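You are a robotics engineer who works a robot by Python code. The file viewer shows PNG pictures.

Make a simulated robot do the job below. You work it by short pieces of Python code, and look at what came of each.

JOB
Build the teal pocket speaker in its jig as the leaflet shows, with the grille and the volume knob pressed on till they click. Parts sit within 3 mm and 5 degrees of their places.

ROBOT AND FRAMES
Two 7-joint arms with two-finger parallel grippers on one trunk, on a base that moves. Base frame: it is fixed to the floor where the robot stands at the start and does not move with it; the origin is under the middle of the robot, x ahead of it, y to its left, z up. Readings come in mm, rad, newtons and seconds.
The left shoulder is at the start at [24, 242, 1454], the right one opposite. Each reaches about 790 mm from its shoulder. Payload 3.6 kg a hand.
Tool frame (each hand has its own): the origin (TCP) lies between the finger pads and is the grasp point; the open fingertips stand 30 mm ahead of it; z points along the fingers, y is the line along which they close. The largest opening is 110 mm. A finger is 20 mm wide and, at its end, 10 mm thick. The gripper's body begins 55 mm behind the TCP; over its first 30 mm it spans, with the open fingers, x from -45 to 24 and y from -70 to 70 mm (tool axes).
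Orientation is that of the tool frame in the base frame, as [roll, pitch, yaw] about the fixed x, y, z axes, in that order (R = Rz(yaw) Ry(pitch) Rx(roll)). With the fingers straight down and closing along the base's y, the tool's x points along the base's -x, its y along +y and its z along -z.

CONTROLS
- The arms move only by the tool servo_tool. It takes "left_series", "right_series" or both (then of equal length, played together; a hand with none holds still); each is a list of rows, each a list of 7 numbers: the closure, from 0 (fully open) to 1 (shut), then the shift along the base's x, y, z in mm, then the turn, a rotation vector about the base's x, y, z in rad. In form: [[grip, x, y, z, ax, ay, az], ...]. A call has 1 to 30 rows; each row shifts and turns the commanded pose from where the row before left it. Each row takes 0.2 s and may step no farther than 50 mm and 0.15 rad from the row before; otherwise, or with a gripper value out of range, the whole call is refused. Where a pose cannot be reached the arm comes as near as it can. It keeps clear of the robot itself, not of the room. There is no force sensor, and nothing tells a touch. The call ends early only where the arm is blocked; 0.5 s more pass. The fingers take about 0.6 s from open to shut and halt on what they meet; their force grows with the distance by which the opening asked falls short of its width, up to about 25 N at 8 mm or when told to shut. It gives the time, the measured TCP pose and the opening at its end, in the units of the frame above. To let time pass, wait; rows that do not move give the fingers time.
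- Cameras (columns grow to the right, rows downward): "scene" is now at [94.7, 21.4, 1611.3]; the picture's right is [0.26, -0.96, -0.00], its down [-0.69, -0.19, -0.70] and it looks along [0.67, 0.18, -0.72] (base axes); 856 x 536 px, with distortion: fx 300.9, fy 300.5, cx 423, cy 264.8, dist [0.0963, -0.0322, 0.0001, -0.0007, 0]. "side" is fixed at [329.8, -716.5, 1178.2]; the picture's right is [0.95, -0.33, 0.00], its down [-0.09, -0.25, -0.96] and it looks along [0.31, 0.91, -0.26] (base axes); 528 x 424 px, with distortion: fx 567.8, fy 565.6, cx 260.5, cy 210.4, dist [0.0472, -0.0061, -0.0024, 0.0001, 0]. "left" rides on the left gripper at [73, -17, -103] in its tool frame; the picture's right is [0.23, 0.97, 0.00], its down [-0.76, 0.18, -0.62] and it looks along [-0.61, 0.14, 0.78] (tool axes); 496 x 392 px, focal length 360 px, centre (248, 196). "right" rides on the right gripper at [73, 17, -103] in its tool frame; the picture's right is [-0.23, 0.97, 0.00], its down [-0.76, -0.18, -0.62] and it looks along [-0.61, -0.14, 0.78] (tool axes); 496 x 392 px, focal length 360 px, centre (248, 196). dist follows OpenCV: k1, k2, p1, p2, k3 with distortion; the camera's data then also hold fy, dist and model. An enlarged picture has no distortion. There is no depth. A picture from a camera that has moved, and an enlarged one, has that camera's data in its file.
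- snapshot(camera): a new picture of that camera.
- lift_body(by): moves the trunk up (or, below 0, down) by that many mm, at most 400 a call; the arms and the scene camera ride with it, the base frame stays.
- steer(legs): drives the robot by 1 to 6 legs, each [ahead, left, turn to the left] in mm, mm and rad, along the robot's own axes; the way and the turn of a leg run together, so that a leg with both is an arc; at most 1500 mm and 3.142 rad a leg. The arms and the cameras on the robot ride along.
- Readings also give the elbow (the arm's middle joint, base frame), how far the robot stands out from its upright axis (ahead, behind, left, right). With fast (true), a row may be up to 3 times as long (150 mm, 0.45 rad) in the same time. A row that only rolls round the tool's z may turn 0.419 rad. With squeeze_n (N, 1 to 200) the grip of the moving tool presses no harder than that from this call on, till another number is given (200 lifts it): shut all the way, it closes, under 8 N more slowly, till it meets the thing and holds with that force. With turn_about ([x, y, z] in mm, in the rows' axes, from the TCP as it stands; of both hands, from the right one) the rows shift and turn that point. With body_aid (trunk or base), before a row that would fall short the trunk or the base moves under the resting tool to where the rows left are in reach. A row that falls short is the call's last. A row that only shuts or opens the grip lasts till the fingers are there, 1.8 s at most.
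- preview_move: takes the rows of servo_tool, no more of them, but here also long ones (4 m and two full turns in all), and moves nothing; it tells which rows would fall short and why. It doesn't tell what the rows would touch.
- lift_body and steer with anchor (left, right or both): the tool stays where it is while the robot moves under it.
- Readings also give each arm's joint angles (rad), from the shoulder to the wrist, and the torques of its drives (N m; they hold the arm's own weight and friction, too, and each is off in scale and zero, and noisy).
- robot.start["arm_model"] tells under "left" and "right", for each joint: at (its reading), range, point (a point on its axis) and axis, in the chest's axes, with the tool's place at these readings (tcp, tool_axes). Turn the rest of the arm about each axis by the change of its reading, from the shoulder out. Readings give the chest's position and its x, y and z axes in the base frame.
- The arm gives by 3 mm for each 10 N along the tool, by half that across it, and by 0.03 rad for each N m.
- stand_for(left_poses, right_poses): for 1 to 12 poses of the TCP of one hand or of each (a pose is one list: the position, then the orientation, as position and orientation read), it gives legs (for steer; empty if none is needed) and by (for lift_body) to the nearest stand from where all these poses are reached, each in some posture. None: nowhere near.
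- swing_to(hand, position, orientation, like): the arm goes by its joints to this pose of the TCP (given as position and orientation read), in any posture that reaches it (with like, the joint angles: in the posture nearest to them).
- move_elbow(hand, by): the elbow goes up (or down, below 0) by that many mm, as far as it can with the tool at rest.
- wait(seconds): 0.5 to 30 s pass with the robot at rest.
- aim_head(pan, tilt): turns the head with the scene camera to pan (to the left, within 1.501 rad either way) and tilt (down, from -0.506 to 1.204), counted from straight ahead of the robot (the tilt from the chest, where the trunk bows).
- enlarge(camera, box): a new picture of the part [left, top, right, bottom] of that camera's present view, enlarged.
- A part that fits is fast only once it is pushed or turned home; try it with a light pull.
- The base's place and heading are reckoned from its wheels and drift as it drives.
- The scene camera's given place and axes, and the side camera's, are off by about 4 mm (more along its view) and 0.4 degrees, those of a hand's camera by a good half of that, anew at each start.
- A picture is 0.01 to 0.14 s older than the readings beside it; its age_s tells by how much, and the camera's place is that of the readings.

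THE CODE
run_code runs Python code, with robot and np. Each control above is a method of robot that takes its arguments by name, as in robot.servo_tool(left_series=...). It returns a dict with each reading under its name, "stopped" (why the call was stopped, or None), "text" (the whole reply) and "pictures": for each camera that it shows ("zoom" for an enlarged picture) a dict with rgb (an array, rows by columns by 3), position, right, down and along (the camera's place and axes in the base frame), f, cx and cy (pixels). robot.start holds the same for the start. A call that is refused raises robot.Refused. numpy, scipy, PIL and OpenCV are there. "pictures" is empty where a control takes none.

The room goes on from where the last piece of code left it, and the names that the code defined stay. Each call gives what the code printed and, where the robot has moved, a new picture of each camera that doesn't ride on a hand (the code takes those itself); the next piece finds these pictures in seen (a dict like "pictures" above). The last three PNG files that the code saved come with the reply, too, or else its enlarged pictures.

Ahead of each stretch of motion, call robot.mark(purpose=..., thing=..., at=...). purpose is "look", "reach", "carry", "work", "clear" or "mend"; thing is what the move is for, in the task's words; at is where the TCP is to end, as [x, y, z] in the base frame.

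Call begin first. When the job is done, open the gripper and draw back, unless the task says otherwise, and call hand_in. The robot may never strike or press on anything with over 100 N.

Request:
begin()

```text
The code runs in /workdir/runs/start0.
time: 0.0
left_position: [411.7, 226.5, 1060.3]
left_orientation: [3.141, 0.0, 3.141]
left_gripper_width: 110.1
left_joint angles: [0.283, -0.091, 0.037, 1.714, 0.97, -2.616, 1.025]
left_joint torques: [9.85, -2.34, -0.47, 5.32, 0.14, 0.1, 0.01]
left_elbow: [135.3, 214.7, 1161.5]
right_position: [386.5, -144.8, 1076.6]
right_orientation: [3.141, -0.001, 3.142]
right_gripper_width: 109.8
right_joint angles: [1.372, 0.583, -1.916, 1.805, -2.264, 1.386, -2.222]
right_joint torques: [14.12, 0.28, 7.12, 1.27, 0.14, 0.16, 0.07]
right_elbow: [291.5, -389.9, 1387.0]
trunk travel left (down, up): [-568.0, 195.0]
robot x, y, heading: [-1.4, 1.6, 0.001]
stands out: [470.0, 272.0, 300.0, 461.0]
chest position: [4.8, 0.7, 1455.4]
chest axes: [[0.9999, 0.0, -0.0119], [0.0, 1.0, 0.0], [0.0119, 0.0, 0.9999]]
head pan, tilt: [0.265, 0.798]
at 0 s; pictures: scene, side
```

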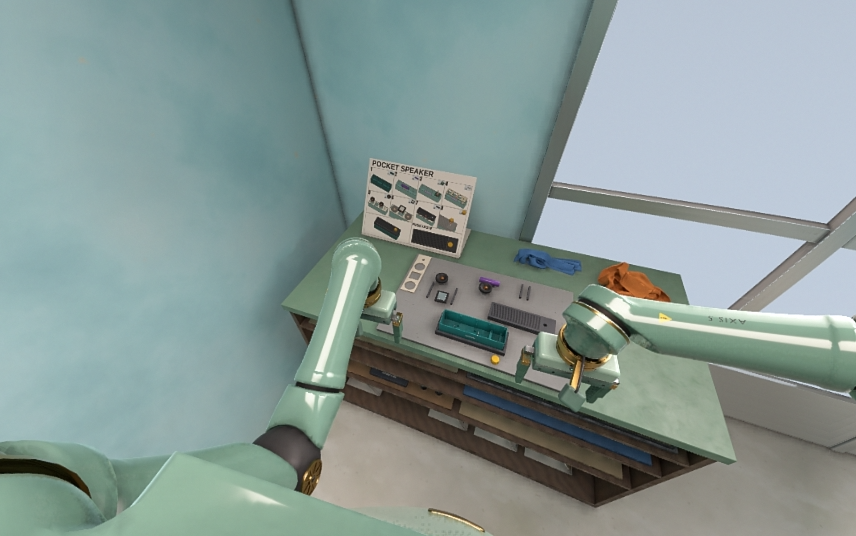

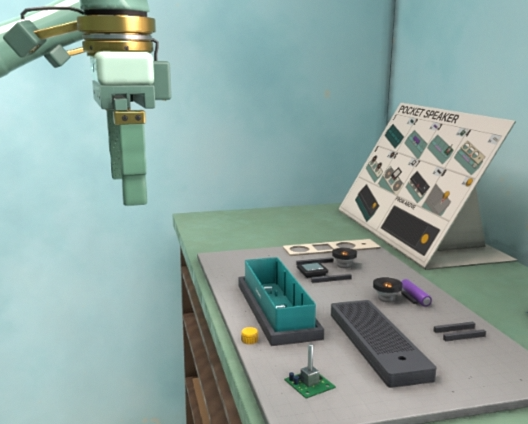

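```python
from PIL import Image
import cv2
def sv(p,name):
    Image.fromarray(p['rgb']).save(name)
r=robot.enlarge(camera='scene',box=[355,150,485,265]); z1=r['pictures']['zoom']; sv(z1,'a.png'); print(r['text'])
r=robot.enlarge(camera='scene',box=[390,245,570,380]); z2=r['pictures']['zoom']; sv(z2,'b.png'); 
r=robot.enlarge(camera='side',box=[330,95,525,275]); z3=r['pictures']['zoom']; sv(z3,'c.png'); 
print({k:(v if k!='rgb' else v.shape) for k,v in z1.items()})
print(robot.start.keys())
print(robot.start['arm_model'])
```

```text
4.72 times; it has an f, cx and cy of its own
{'position': array([  94.7,   21.4, 1611.3]), 'right': array([ 2.630e-01, -9.648e-01, -1.000e-04]), 'down': array([-0.6905, -0.1881, -0.6984]), 'along': array([ 0.6738,  0.1838, -0.7157]), 'f': 1419.8, 'cx': 441.6, 'cy': 535.4, 'age_s': 0.111, 'rgb': (537, 856, 3)}
dict_keys(['stopped', 'text', 'time', 'left_position', 'left_orientation', 'left_gripper_width', 'left_joint angles', 'left_joint torques', 'left_elbow', 'right_position', 'right_orientation', 'right_gripper_width', 'right_joint angles', 'right_joint torques', 'right_elbow', 'trunk travel left (down, up)', 'robot x, y, heading', 'stands out', 'chest position', 'chest axes', 'head pan, tilt', 'pictures', 'arm_model'])
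{'left': {'at': [0.28239, -0.09128, 0.03613, 1.71374, 0.97075, -2.61572, 1.02416], 'range': [[-1.15192, 2.96706], [-0.40143, 2.56563], [-2.56563, 2.56563], [0.03491, 2.51327], [-2.86234, 2.86234], [-2.86234, 2.86234], [-3.00197, 3.00197]], 'point': [[19.4, 173.7, 0.2], [19.4, 241.8, 0.2], [45.4, 233.2, -89.3], [134.1, 214.4, -290.1], [230.1, 216.4, -278.8], [408.6, 225.9, -198.7], [409.2, 225.9, -253.7]], 'axis': [[0.0, -1.0, 0.0], [0.9603, 0.0, 0.279], [-0.2778, 0.0911, 0.9563], [0.0093, -0.9952, 0.0975], [-0.9112, -0.0486, -0.4091], [-0.7456, -0.4502, 0.4914], [-0.0118, -0.0001, 0.9999]], 'slides': [False, False, False, False, False, False, False], 'tcp': [410.8, 225.9, -388.7], 'tool_axes': [[-0.9999, 0.0, -0.0117], [0.0, 1.0, 0.0001], [0.0118, 0.0001, -0.9999]]}, 'right': {'at': [1.37131, 0.58294, -1.91724, 1.80432, -2.26404, 1.38614, -2.22163], 'range': [[-1.15192, 2.96706], [-0.40143, 2.56563], [-2.56563, 2.56563], [0.03491, 2.51327], [-2.86234, 2.86234], [-2.86234, 2.86234], [-3.00197, 3.00197]], 'point': [[19.4, -173.6, 0.3], [19.4, -241.7, 0.3], [96.0, -293.2, -15.2], [287.6, -390.5, -64.0], [335.8, -318.7, -107.1], [382.6, -144.1, -182.5], [383.3, -144.1, -237.5]], 'axis': [[0.0, -1.0, 0.0], [-0.1978, 0.0, -0.9802], [0.8184, -0.5505, -0.1652], [0.3693, 0.2835, 0.885], [0.239, 0.8913, -0.3852], [-0.683, 0.5246, -0.5083], [0.0117, -0.0002, -0.9999]], 'slides': [False, False, False, False, False, False, False], 'tcp': [384.8, -144.2, -372.5], 'tool_axes': [[-0.9999, 0.0, -0.0117], [0.0, 1.0, -0.0002], [0.0117, -0.0002, -0.9999]]}}
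at 0 s; pictures: a.png, b.png, c.png
```

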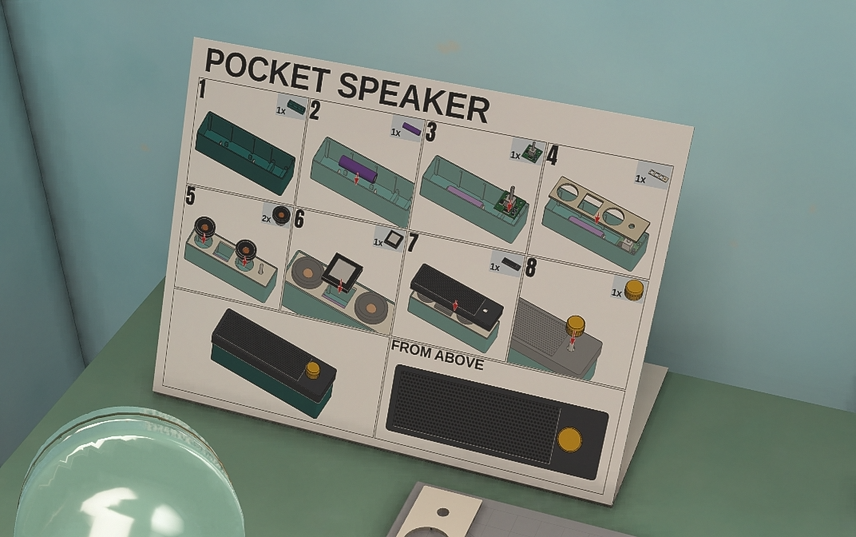

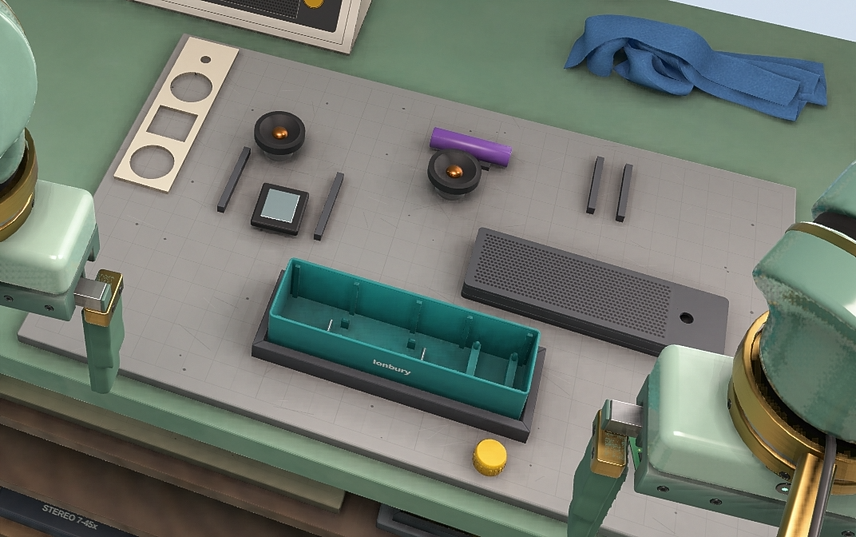

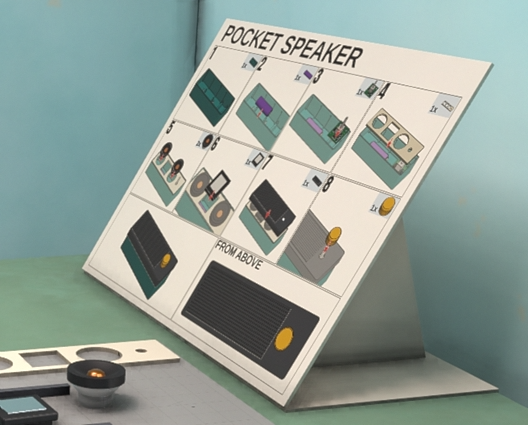

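```python
def zoom(cam,box,name=None,up=1):
    p=robot.enlarge(camera=cam,box=box)['pictures']['zoom']
    if name:
        im=Image.fromarray(p['rgb'])
        if up!=1: im=im.resize((int(im.width*up),int(im.height*up)),Image.LANCZOS)
        im.save(name)
    return p
p=zoom('scene',[364,163,424,205],'a.png',1.5)
p=zoom('scene',[415,168,480,212],'b.png',1.5)
p=zoom('scene',[362,188,422,228],'c.png',1.5)
print(p['f'])
```

```text
4054.3
at 0 s; pictures: a.png, b.png, c.png
```

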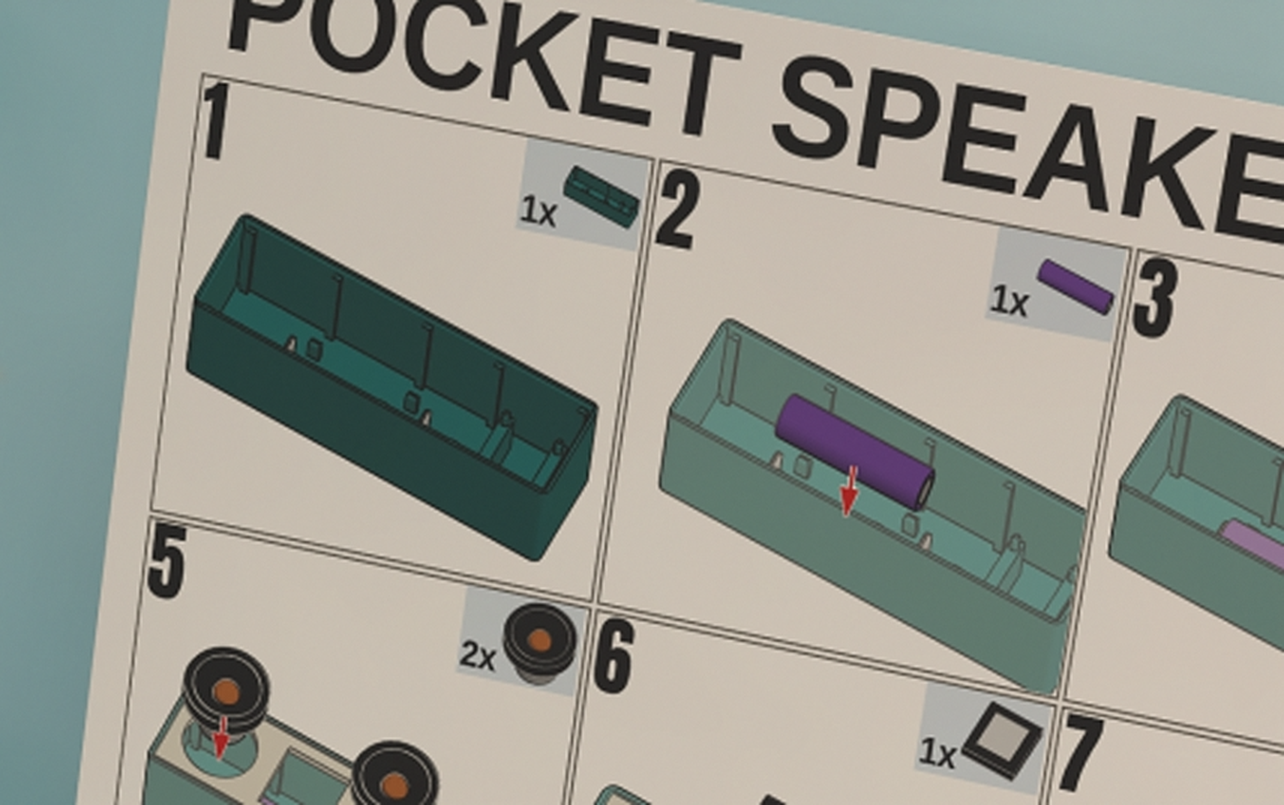

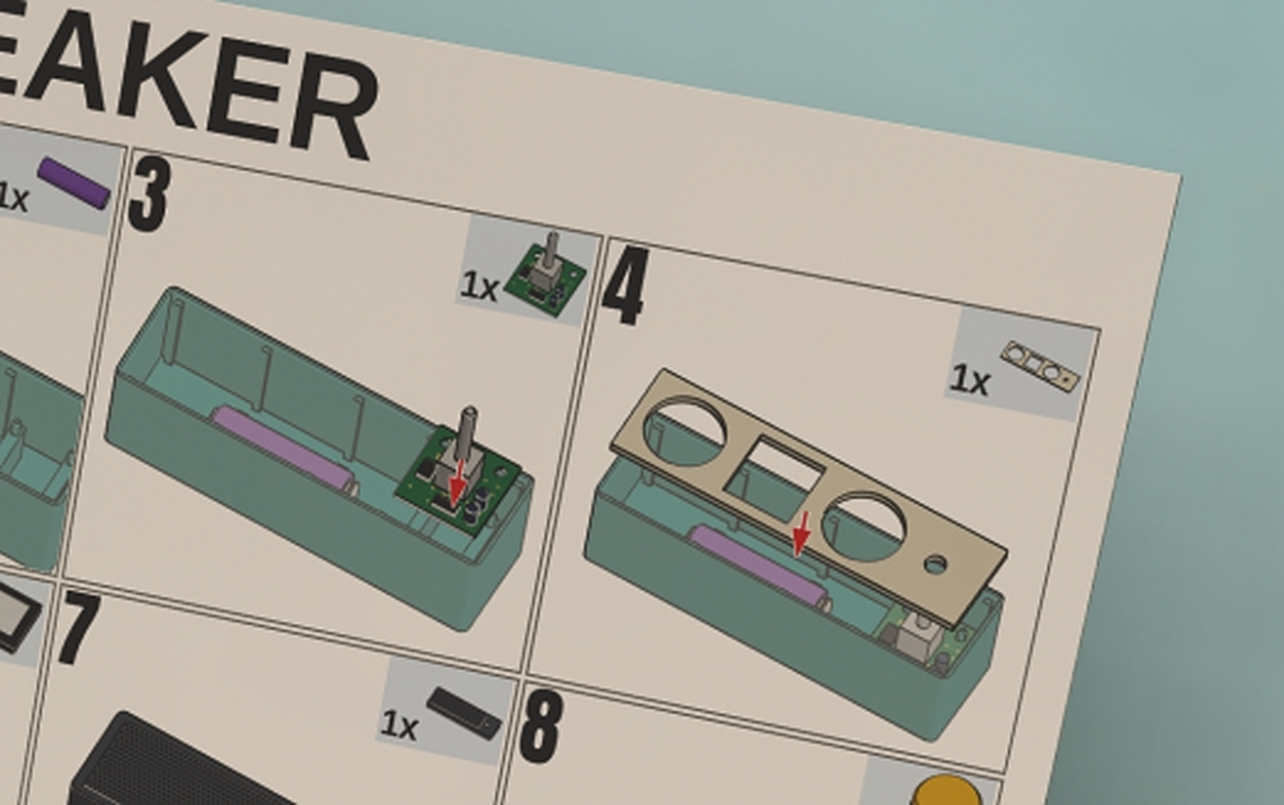

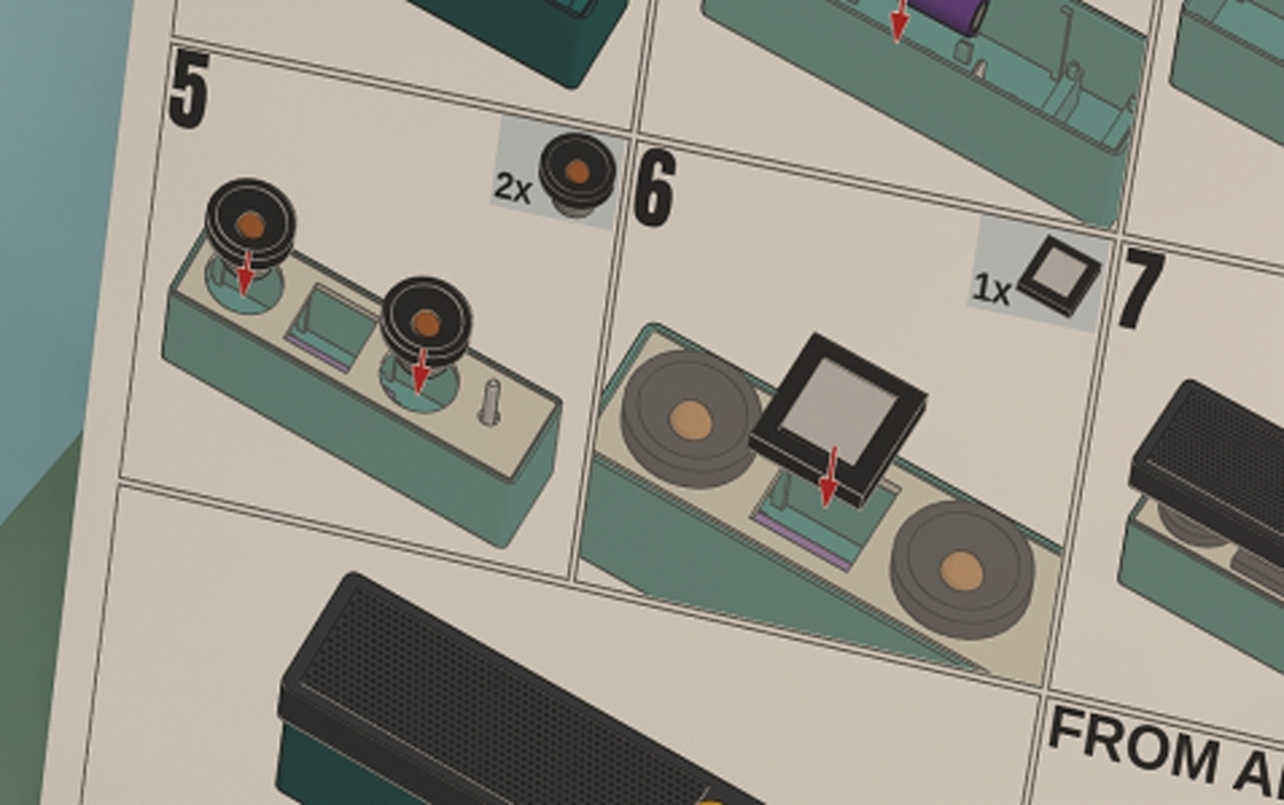

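```python
p=zoom('scene',[410,196,475,240],'a.png',1.5)
p=zoom('scene',[430,300,515,360],'b.png',1.5)
p=zoom('side',[225,245,355,355],'c.png',2)
```

```text
at 0 s; pictures: a.png, b.png, c.png
```

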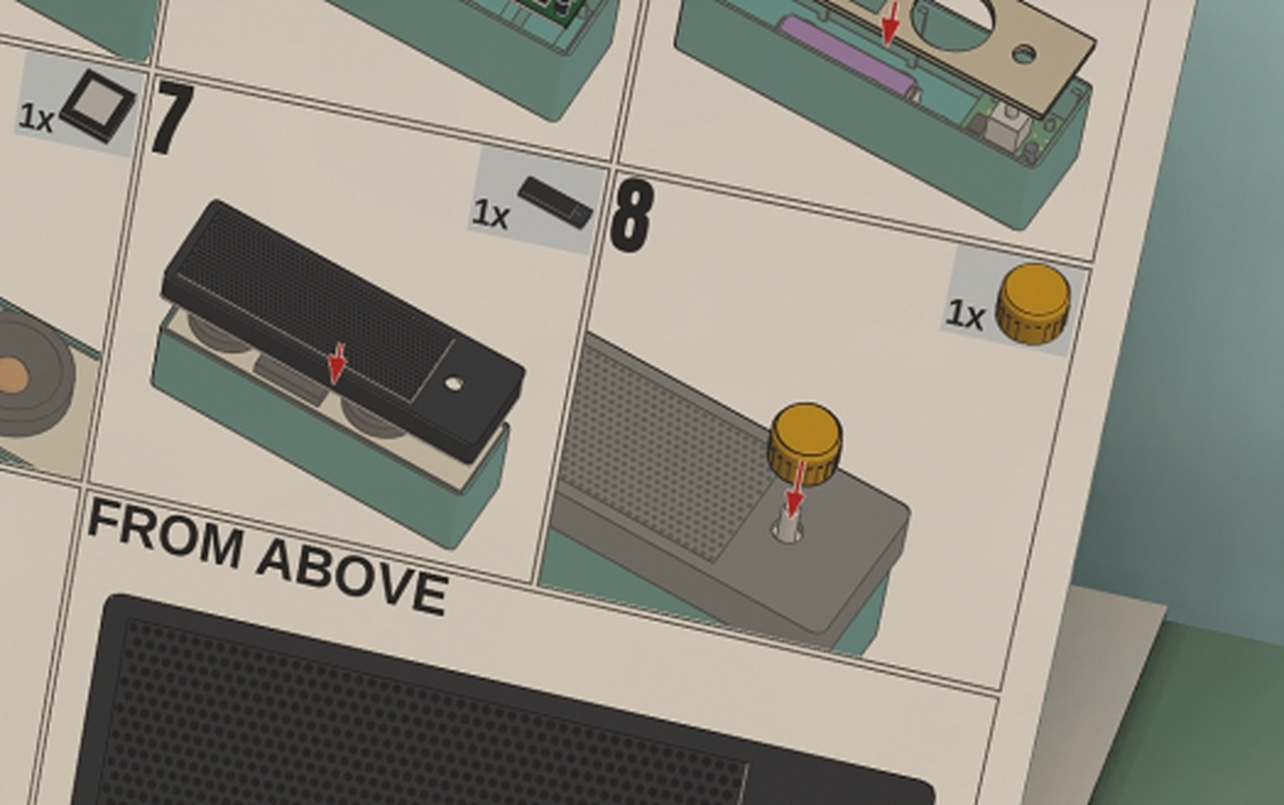

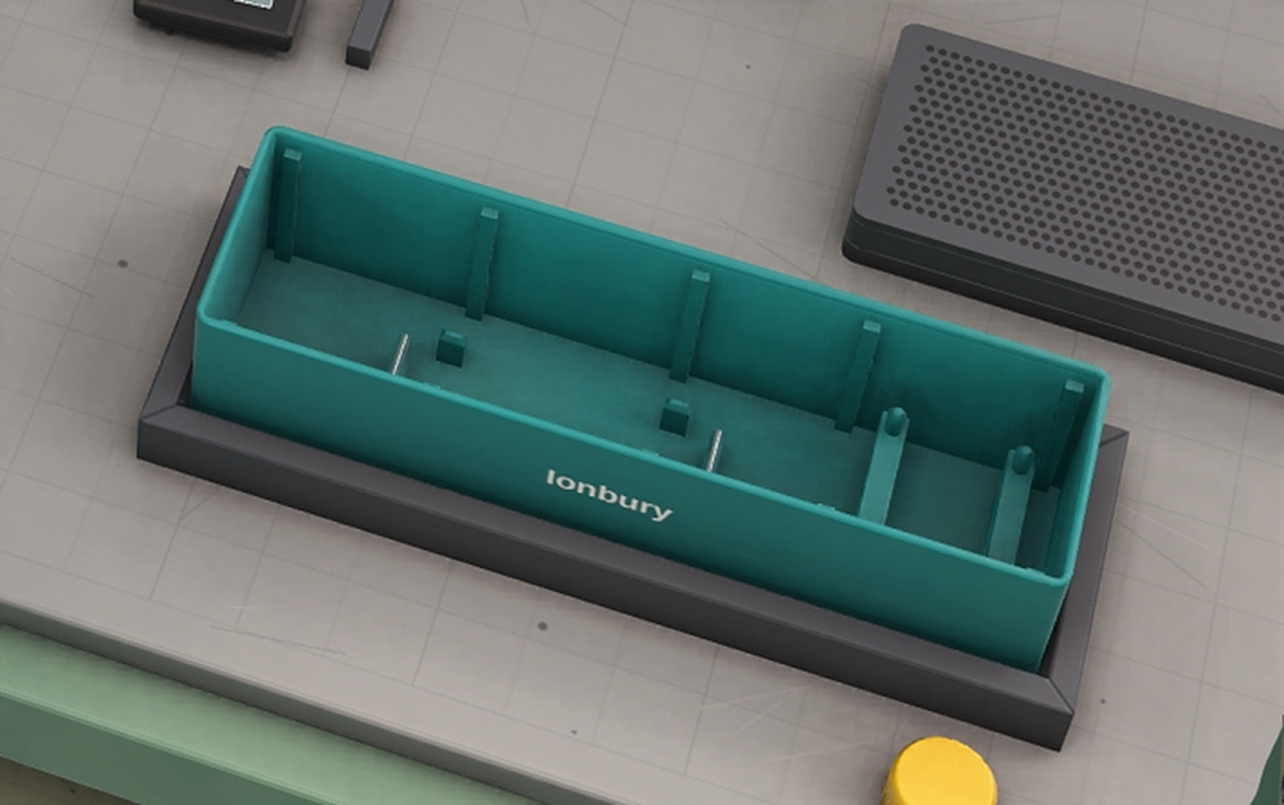

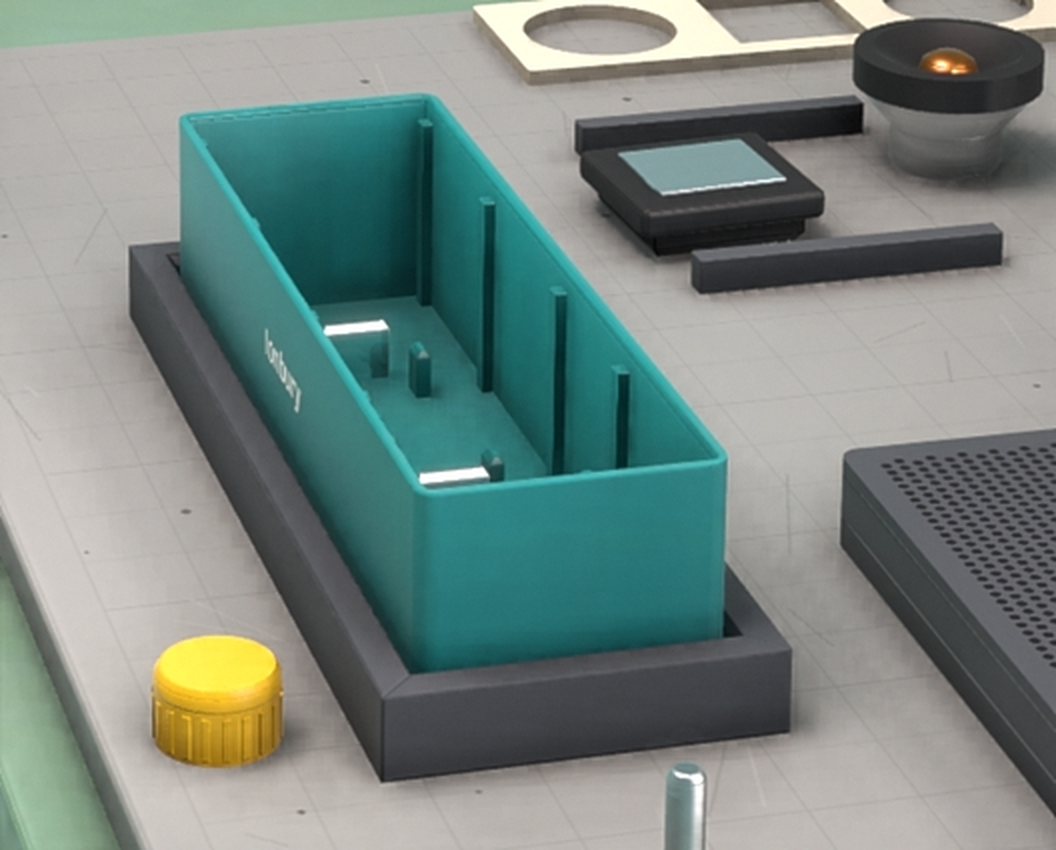

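```python
p=zoom('side',[275,335,365,410],'a.png',2)
p=zoom('side',[350,255,500,350],'b.png',2)
p=zoom('side',[275,225,385,300],'c.png',2)
```

```text
at 0 s; pictures: a.png, b.png, c.png
```

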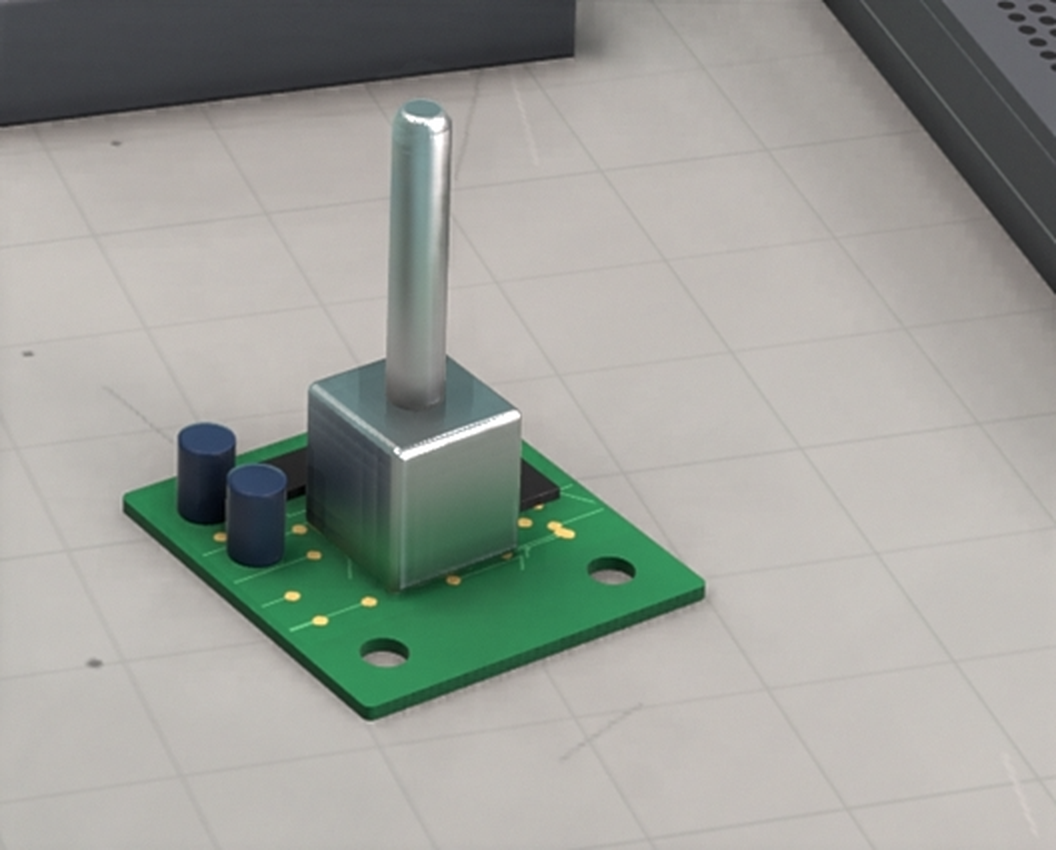

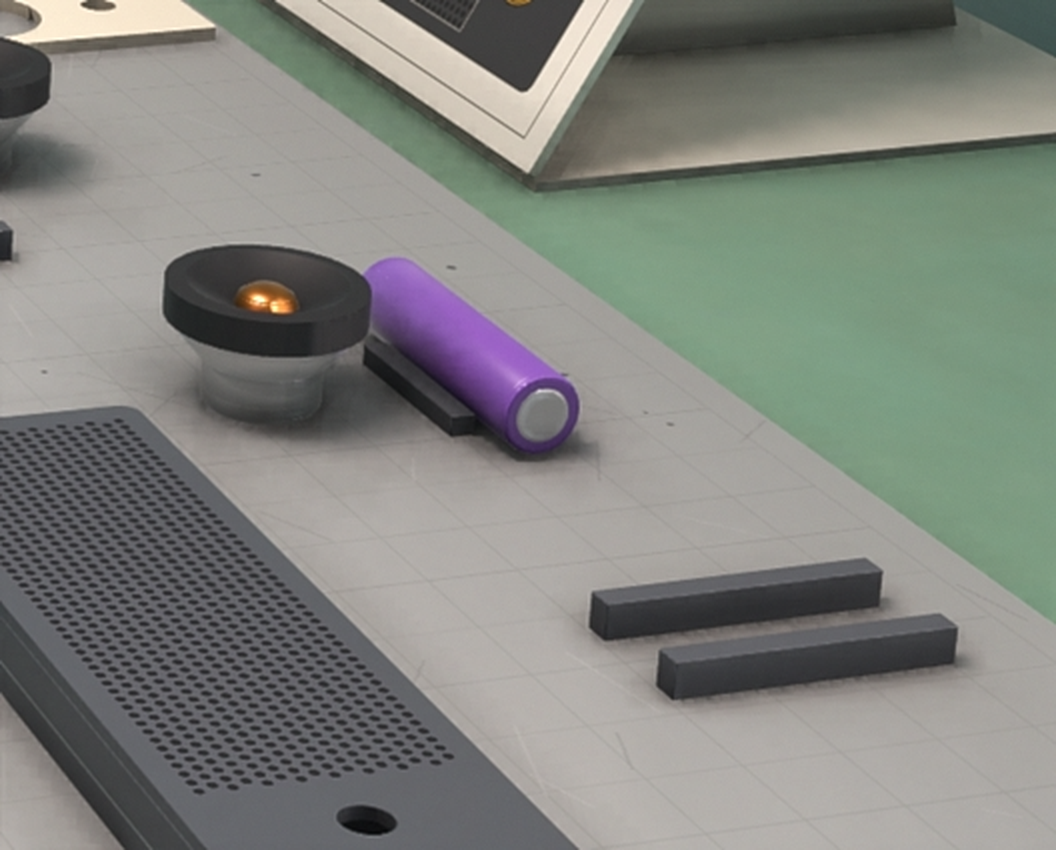

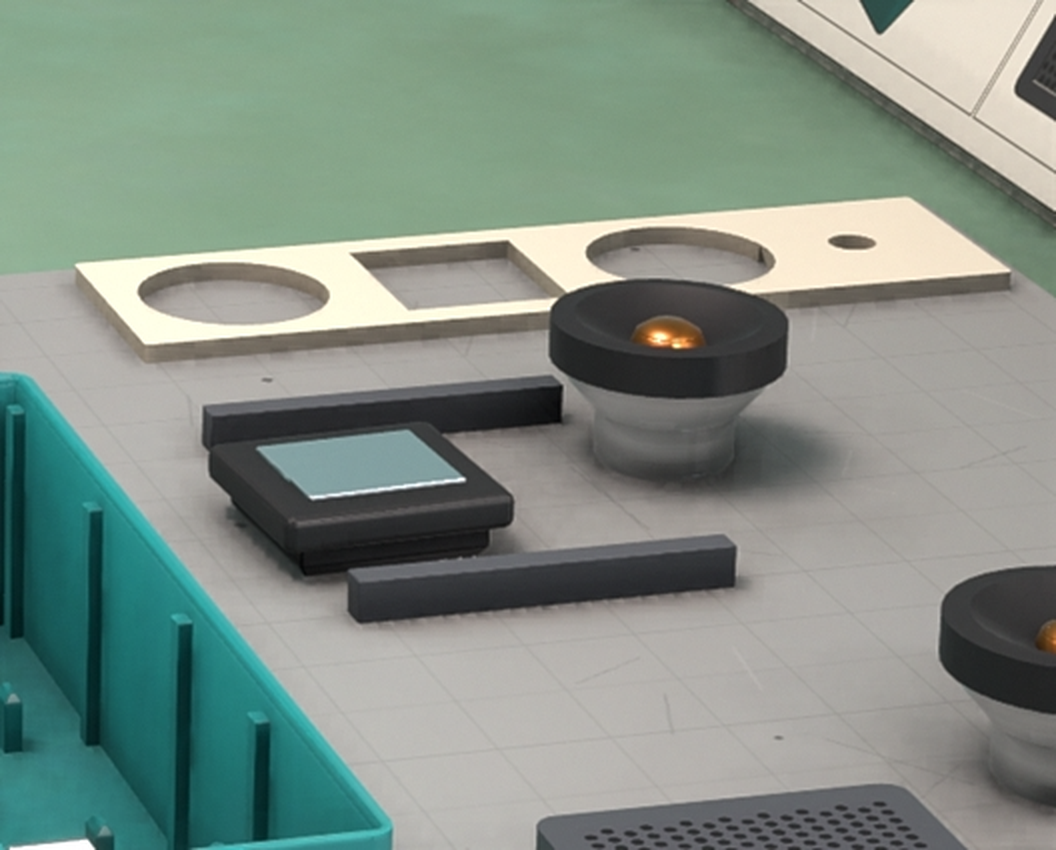

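```python
p=zoom('scene',[392,250,472,310],'a.png',1.5)
p=zoom('scene',[465,268,545,315],'b.png',1.5)
p=zoom('scene',[480,295,570,385],'c.png',1.5)
```

```text
at 0 s; pictures: a.png, b.png, c.png
```

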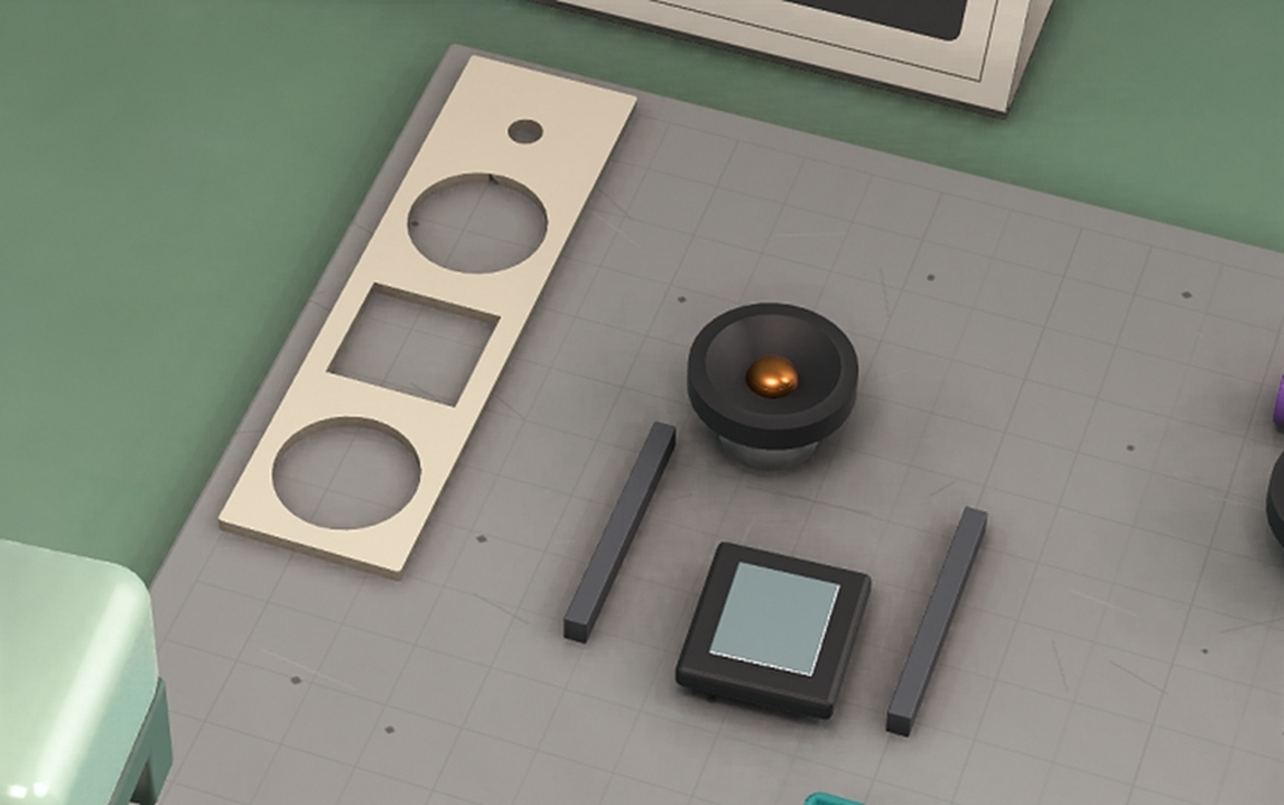

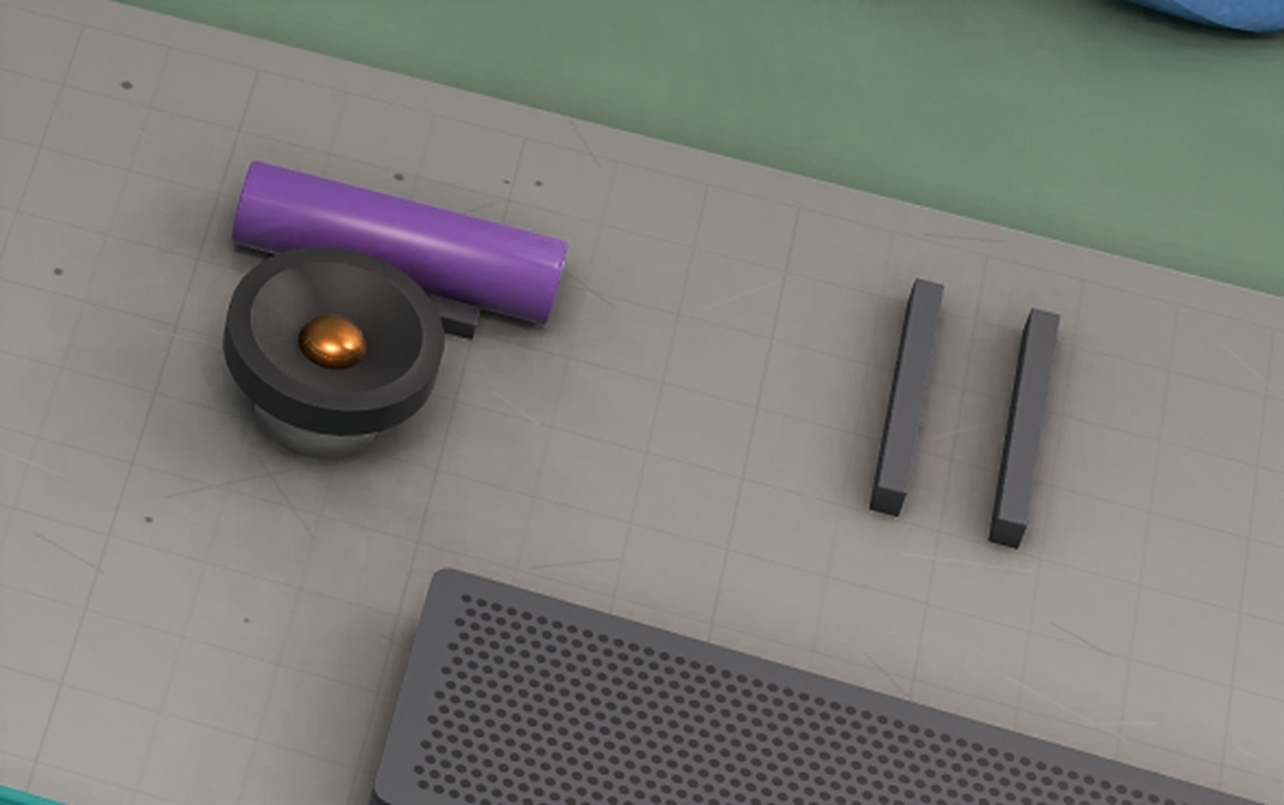

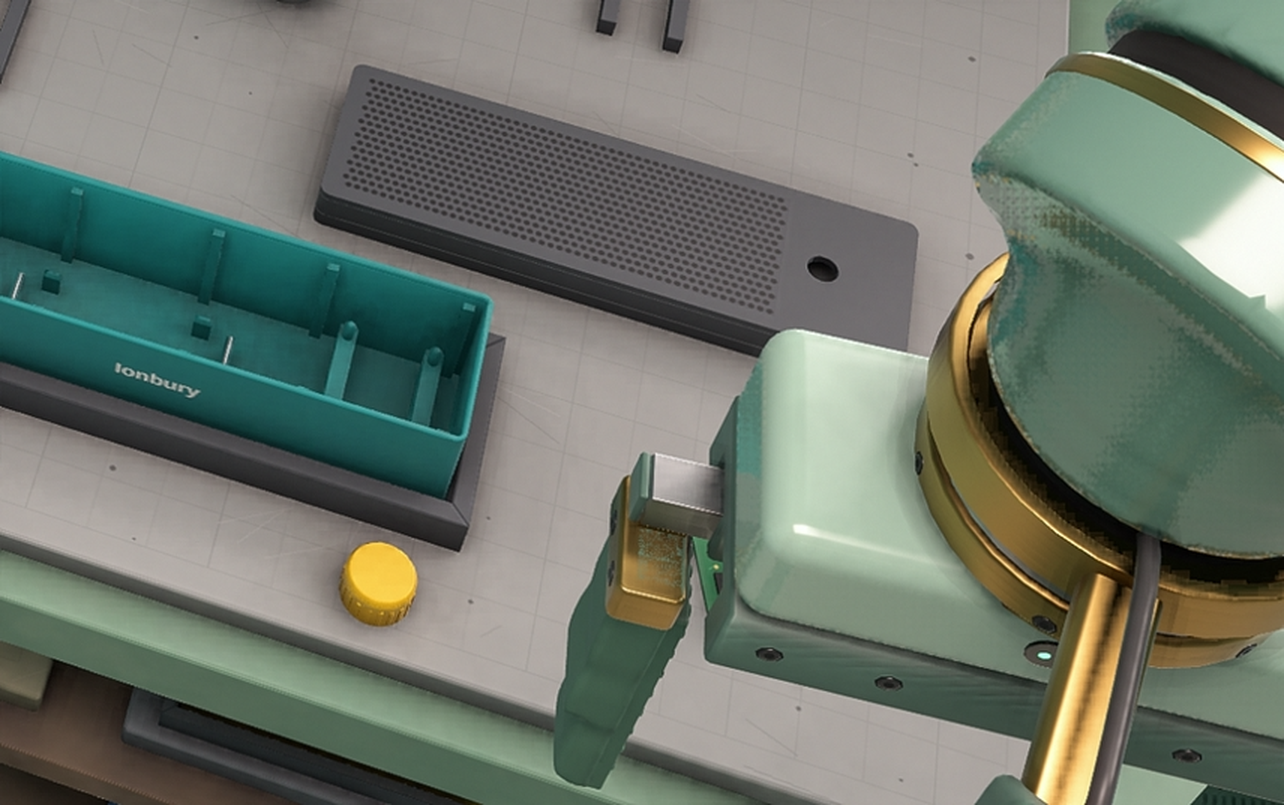

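```python
L0=robot.snapshot(camera='left')['pictures']['left']; R0=robot.snapshot(camera='right')['pictures']['right']
for p,n in ((L0,'a.png'),(R0,'b.png')):
    Image.fromarray(p['rgb']).resize((992,784),Image.LANCZOS).save(n)
    print({k:(v if k!='rgb' else v.shape) for k,v in p.items()})
for c in ('scene','side'):
    print({k:(v if k!='rgb' else v.shape) for k,v in robot.start['pictures'][c].items()})
```

```text
{'position': array([ 338.6,  209.2, 1162.1]), 'right': array([-0.2281,  0.9736, -0.0011]), 'down': array([0.7618, 0.1792, 0.6226]), 'along': array([ 0.6064,  0.1411, -0.7826]), 'f': 359.5, 'cx': 248.0, 'cy': 196.0, 'age_s': 0.088, 'rgb': (392, 496, 3)}
{'position': array([ 313.2, -127.6, 1179.9]), 'right': array([0.2297, 0.9732, 0.0011]), 'down': array([ 0.7619, -0.1804,  0.622 ]), 'along': array([ 0.6056, -0.142 , -0.7829]), 'f': 359.5, 'cx': 248.0, 'cy': 196.0, 'age_s': 0.092, 'rgb': (392, 496, 3)}
{'position': array([  94.7,   21.4, 1611.3]), 'right': array([ 2.630e-01, -9.648e-01, -1.000e-04]), 'down': array([-0.6905, -0.1881, -0.6984]), 'along': array([ 0.6738,  0.1838, -0.7157]), 'f': 300.9, 'cx': 423.0, 'cy': 264.8, 'fy': 300.5, 'dist': array([ 0.0963, -0.0322,  0.0001, -0.0007,  0.    ]), 'model': 'radial', 'age_s': 0.111, 'rgb': (536, 856, 3)}
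{'position': array([ 329.8, -716.5, 1178.2]), 'right': array([ 0.9457, -0.3252,  0.    ]), 'down': array([-0.0857, -0.2494, -0.9646]), 'along': array([ 0.3137,  0.9122, -0.2637]), 'f': 567.8, 'cx': 260.5, 'cy': 210.4, 'fy': 565.6, 'dist': array([ 0.0472, -0.0061, -0.0024,  0.0001,  0.    ]), 'model': 'radial', 'age_s': 0.085, 'rgb': (424, 528, 3)}
at 0 s; pictures: a.png, b.png
```

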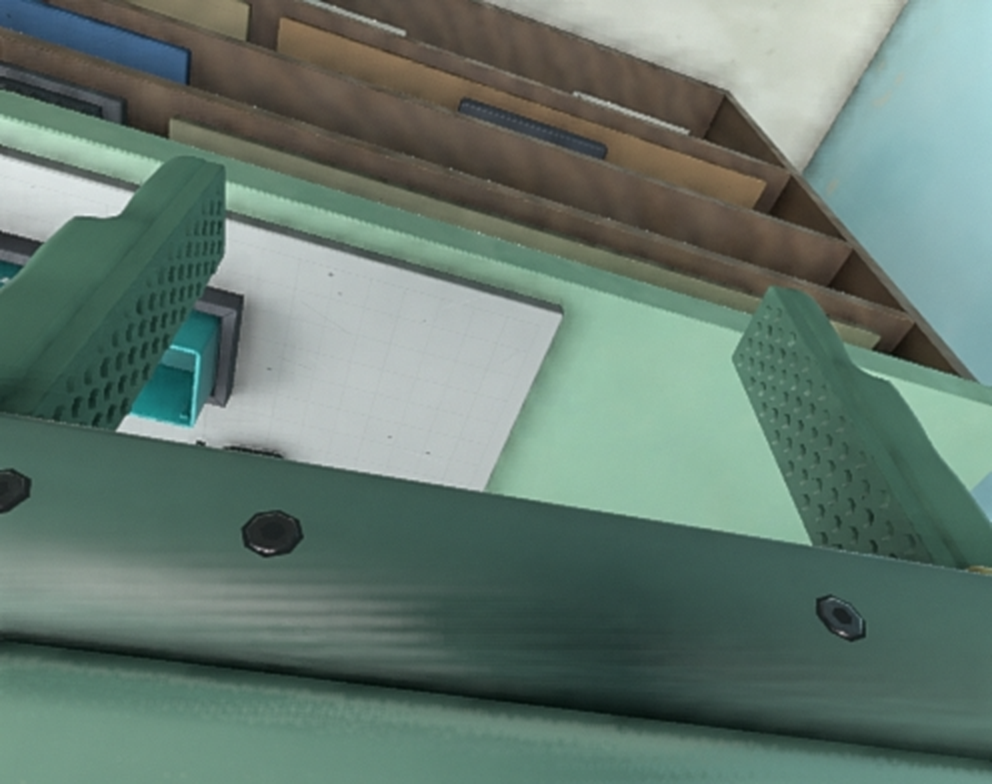

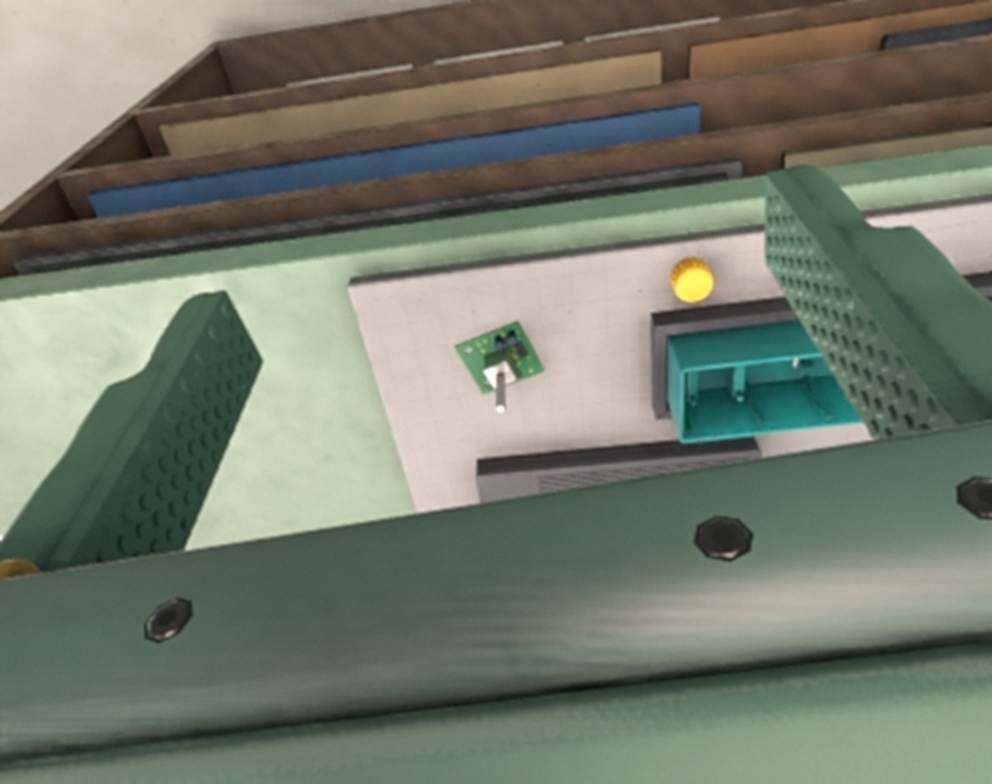

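```python
from scipy.spatial.transform import Rotation as Rot
from scipy.optimize import least_squares
np.set_printoptions(precision=2,suppress=True,linewidth=150)
def ray(p,u,v,up=1):
    u=(u+0.5)/up-0.5; v=(v+0.5)/up-0.5
    x=(u-p['cx'])/p['f']; y=(v-p['cy'])/p.get('fy',p['f'])
    if 'dist' in p:
        q=cv2.undistortPoints(np.array([[[x,y]]],float),np.eye(3),p['dist'])[0,0]; x,y=q
    d=p['along']+x*p['right']+y*p['down']
    return np.array(p['position'],float),d/np.linalg.norm(d)
def tri(rays):
    A=np.zeros((3,3));b=np.zeros(3)
    for o,d in rays:
        M=np.eye(3)-np.outer(d,d);A+=M;b+=M@o
    X=np.linalg.solve(A,b)
    return X,[round(float(np.linalg.norm(np.cross(X-o,d))),1) for o,d in rays]
def onz(r,z):
    o,d=r; return o+d*(z-o[2])/d[2]
def proj(p,X):
    X=np.atleast_2d(X)-p['position']
    x=X@p['right']/(X@p['along']); y=X@p['down']/(X@p['along'])
    if 'dist' in p:
        k1,k2,p1,p2,k3=p['dist'];r2=x*x+y*y;s=1+k1*r2+k2*r2*r2
        x,y=x*s+2*p1*x*y+p2*(r2+2*x*x),y*s+p1*(r2+2*y*y)+2*p2*x*y
    return np.c_[p['cx']+p['f']*x,p['cy']+p.get('fy',p['f'])*y]
S1=zoom('scene',[430,300,515,360]); D1=zoom('side',[225,245,355,355])
S2=zoom('scene',[392,250,472,310]); D2=zoom('side',[275,225,385,300])
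S3=zoom('scene',[465,268,545,315]); D3=zoom('side',[350,255,500,350])
S4=zoom('scene',[480,295,570,385]); D4=zoom('side',[275,335,365,410])
pts={'jig nr bot':[(S1,1060,750,1.5),(D1,384,781,2),(R0,652,314,2)],
'jig nr top':[(S1,1074,712,1.5),(D1,384,698,2)],
'jig fr top':[(S1,1129,432,1.5),(D1,791,651,2)],
'jig nl top':[(S1,139,418,1.5),(D1,129,246,2)],
'jig nl bot':[(S1,137,457,1.5),(D1,130,315,2)],
'sh nr':[(S1,1066,586,1.5),(D1,418,492,2)],
'sh fr':[(S1,1112,370,1.5),(D1,728,458,2)],
'sh fl':[(S1,272,124,1.5),(D1,434,93,2)],
'sh nl':[(S1,195,320,1.5),(D1,178,115,2)],
'baf nl':[(S2,219,519,1.5),(D2,76,264,2)],
'baf nr':[(S2,400,571,1.5),(D2,146,346,2)],
'baf fr':[(S2,637,97,1.5),(D2,1010,272,2)],
'baf fl':[(S2,472,55,1.5),(D2,910,197,2)],
'baf hole':[(S2,525,131,1.5),(D2,852,242,2)],
'bar r2 near top':[(S3,1024,522,1.5),(D3,674,665,2)],
'bar r2 near bot':[(S3,1019,547,1.5),(D3,674,699,2)],
'grille hole':[(S4,823,268,1.5),(D3,367,820,2)],
'knob top':[(S4,380,573,1.5),(D1,217,665,2)],
'rad plate nr':[(S2,812,676,1.5),(D2,309,498,2)],
'rad plate fl':[(S2,740,562,1.5),(D2,408,429,2)],
'drv1':[(S2,773,365,1.5),(D2,669,320,2)],
'drv2':[(S3,334,328,1.5),(D3,267,283,2)],
}
for k,v in pts.items():
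    print(k,*tri([ray(*a) for a in v]))
```

```text
jig nr bot [559.59 -89.9  811.84] [1.5, 0.5, 1.1]
jig nr top [559.33 -90.13 827.18] [0.7, 0.7]
jig fr top [631.36 -96.49 826.81] [0.8, 0.8]
jig nl top [576.66 115.77 827.61] [0.8, 0.8]
jig nl bot [576.58 115.73 811.81] [0.9, 0.9]
sh nr [568.33 -81.64 859.7 ] [0.7, 0.7]
sh fr [623.09 -86.86 860.  ] [0.7, 0.7]
sh fl [639.72 100.99 859.45] [1.1, 1.1]
sh nl [584.48 106.   859.42] [1.1, 1.1]
baf nl [714.68 270.44 815.59] [1.2, 1.2]
baf nr [710.46 221.01 815.25] [1.0, 1.0]
baf fr [893.29 205.02 815.1 ] [1.2, 1.2]
baf fl [898.11 254.73 814.99] [1.5, 1.5]
baf hole [871.83 231.96 815.22] [1.4, 1.4]
bar r2 near top [ 781.59 -150.77  818.29] [0.6, 0.6]
bar r2 near bot [ 781.25 -151.6   811.43] [1.1, 1.1]
grille hole [ 685.3  -197.12  829.12] [0.8, 0.8]
knob top [537.69 -65.2  824.62] [0.9, 0.9]
rad plate nr [697.64 112.19 825.25] [1.0, 1.0]
rad plate fl [727.95 137.19 825.46] [1.2, 1.2]
drv1 [782.79 141.77 838.73] [1.0, 1.0]
drv2 [778.97  -8.6  838.79] [1.2, 1.2]
at 0 s; pictures: 024_zoom.png, 025_zoom.png, 026_zoom.png
```

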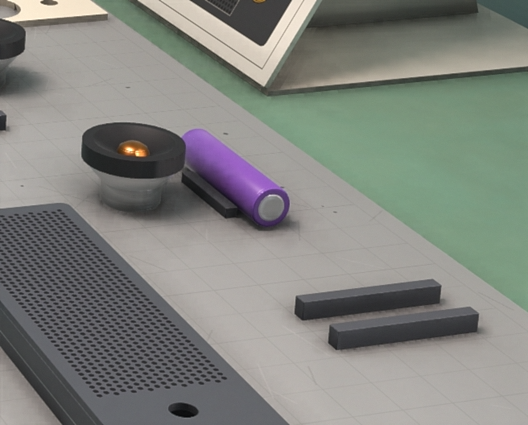

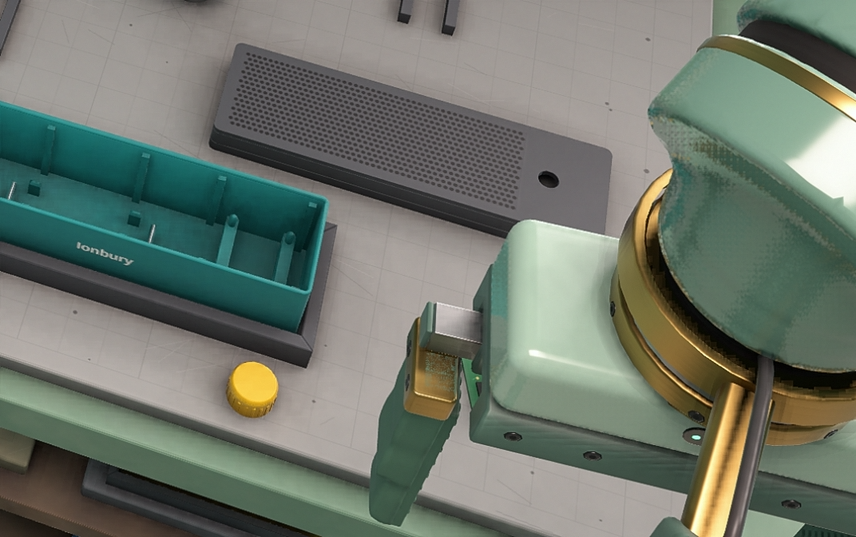

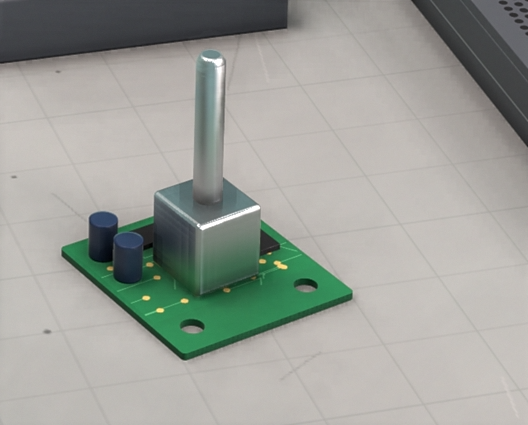

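```python
F1=zoom('side',[70,85,190,215],'a.png',2)
F2=zoom('right',[215,140,285,215],'b.png',2)
F3=zoom('scene',[505,330,630,410],'c.png',1.5)
```

```text
at 0 s; pictures: a.png, b.png, c.png
```

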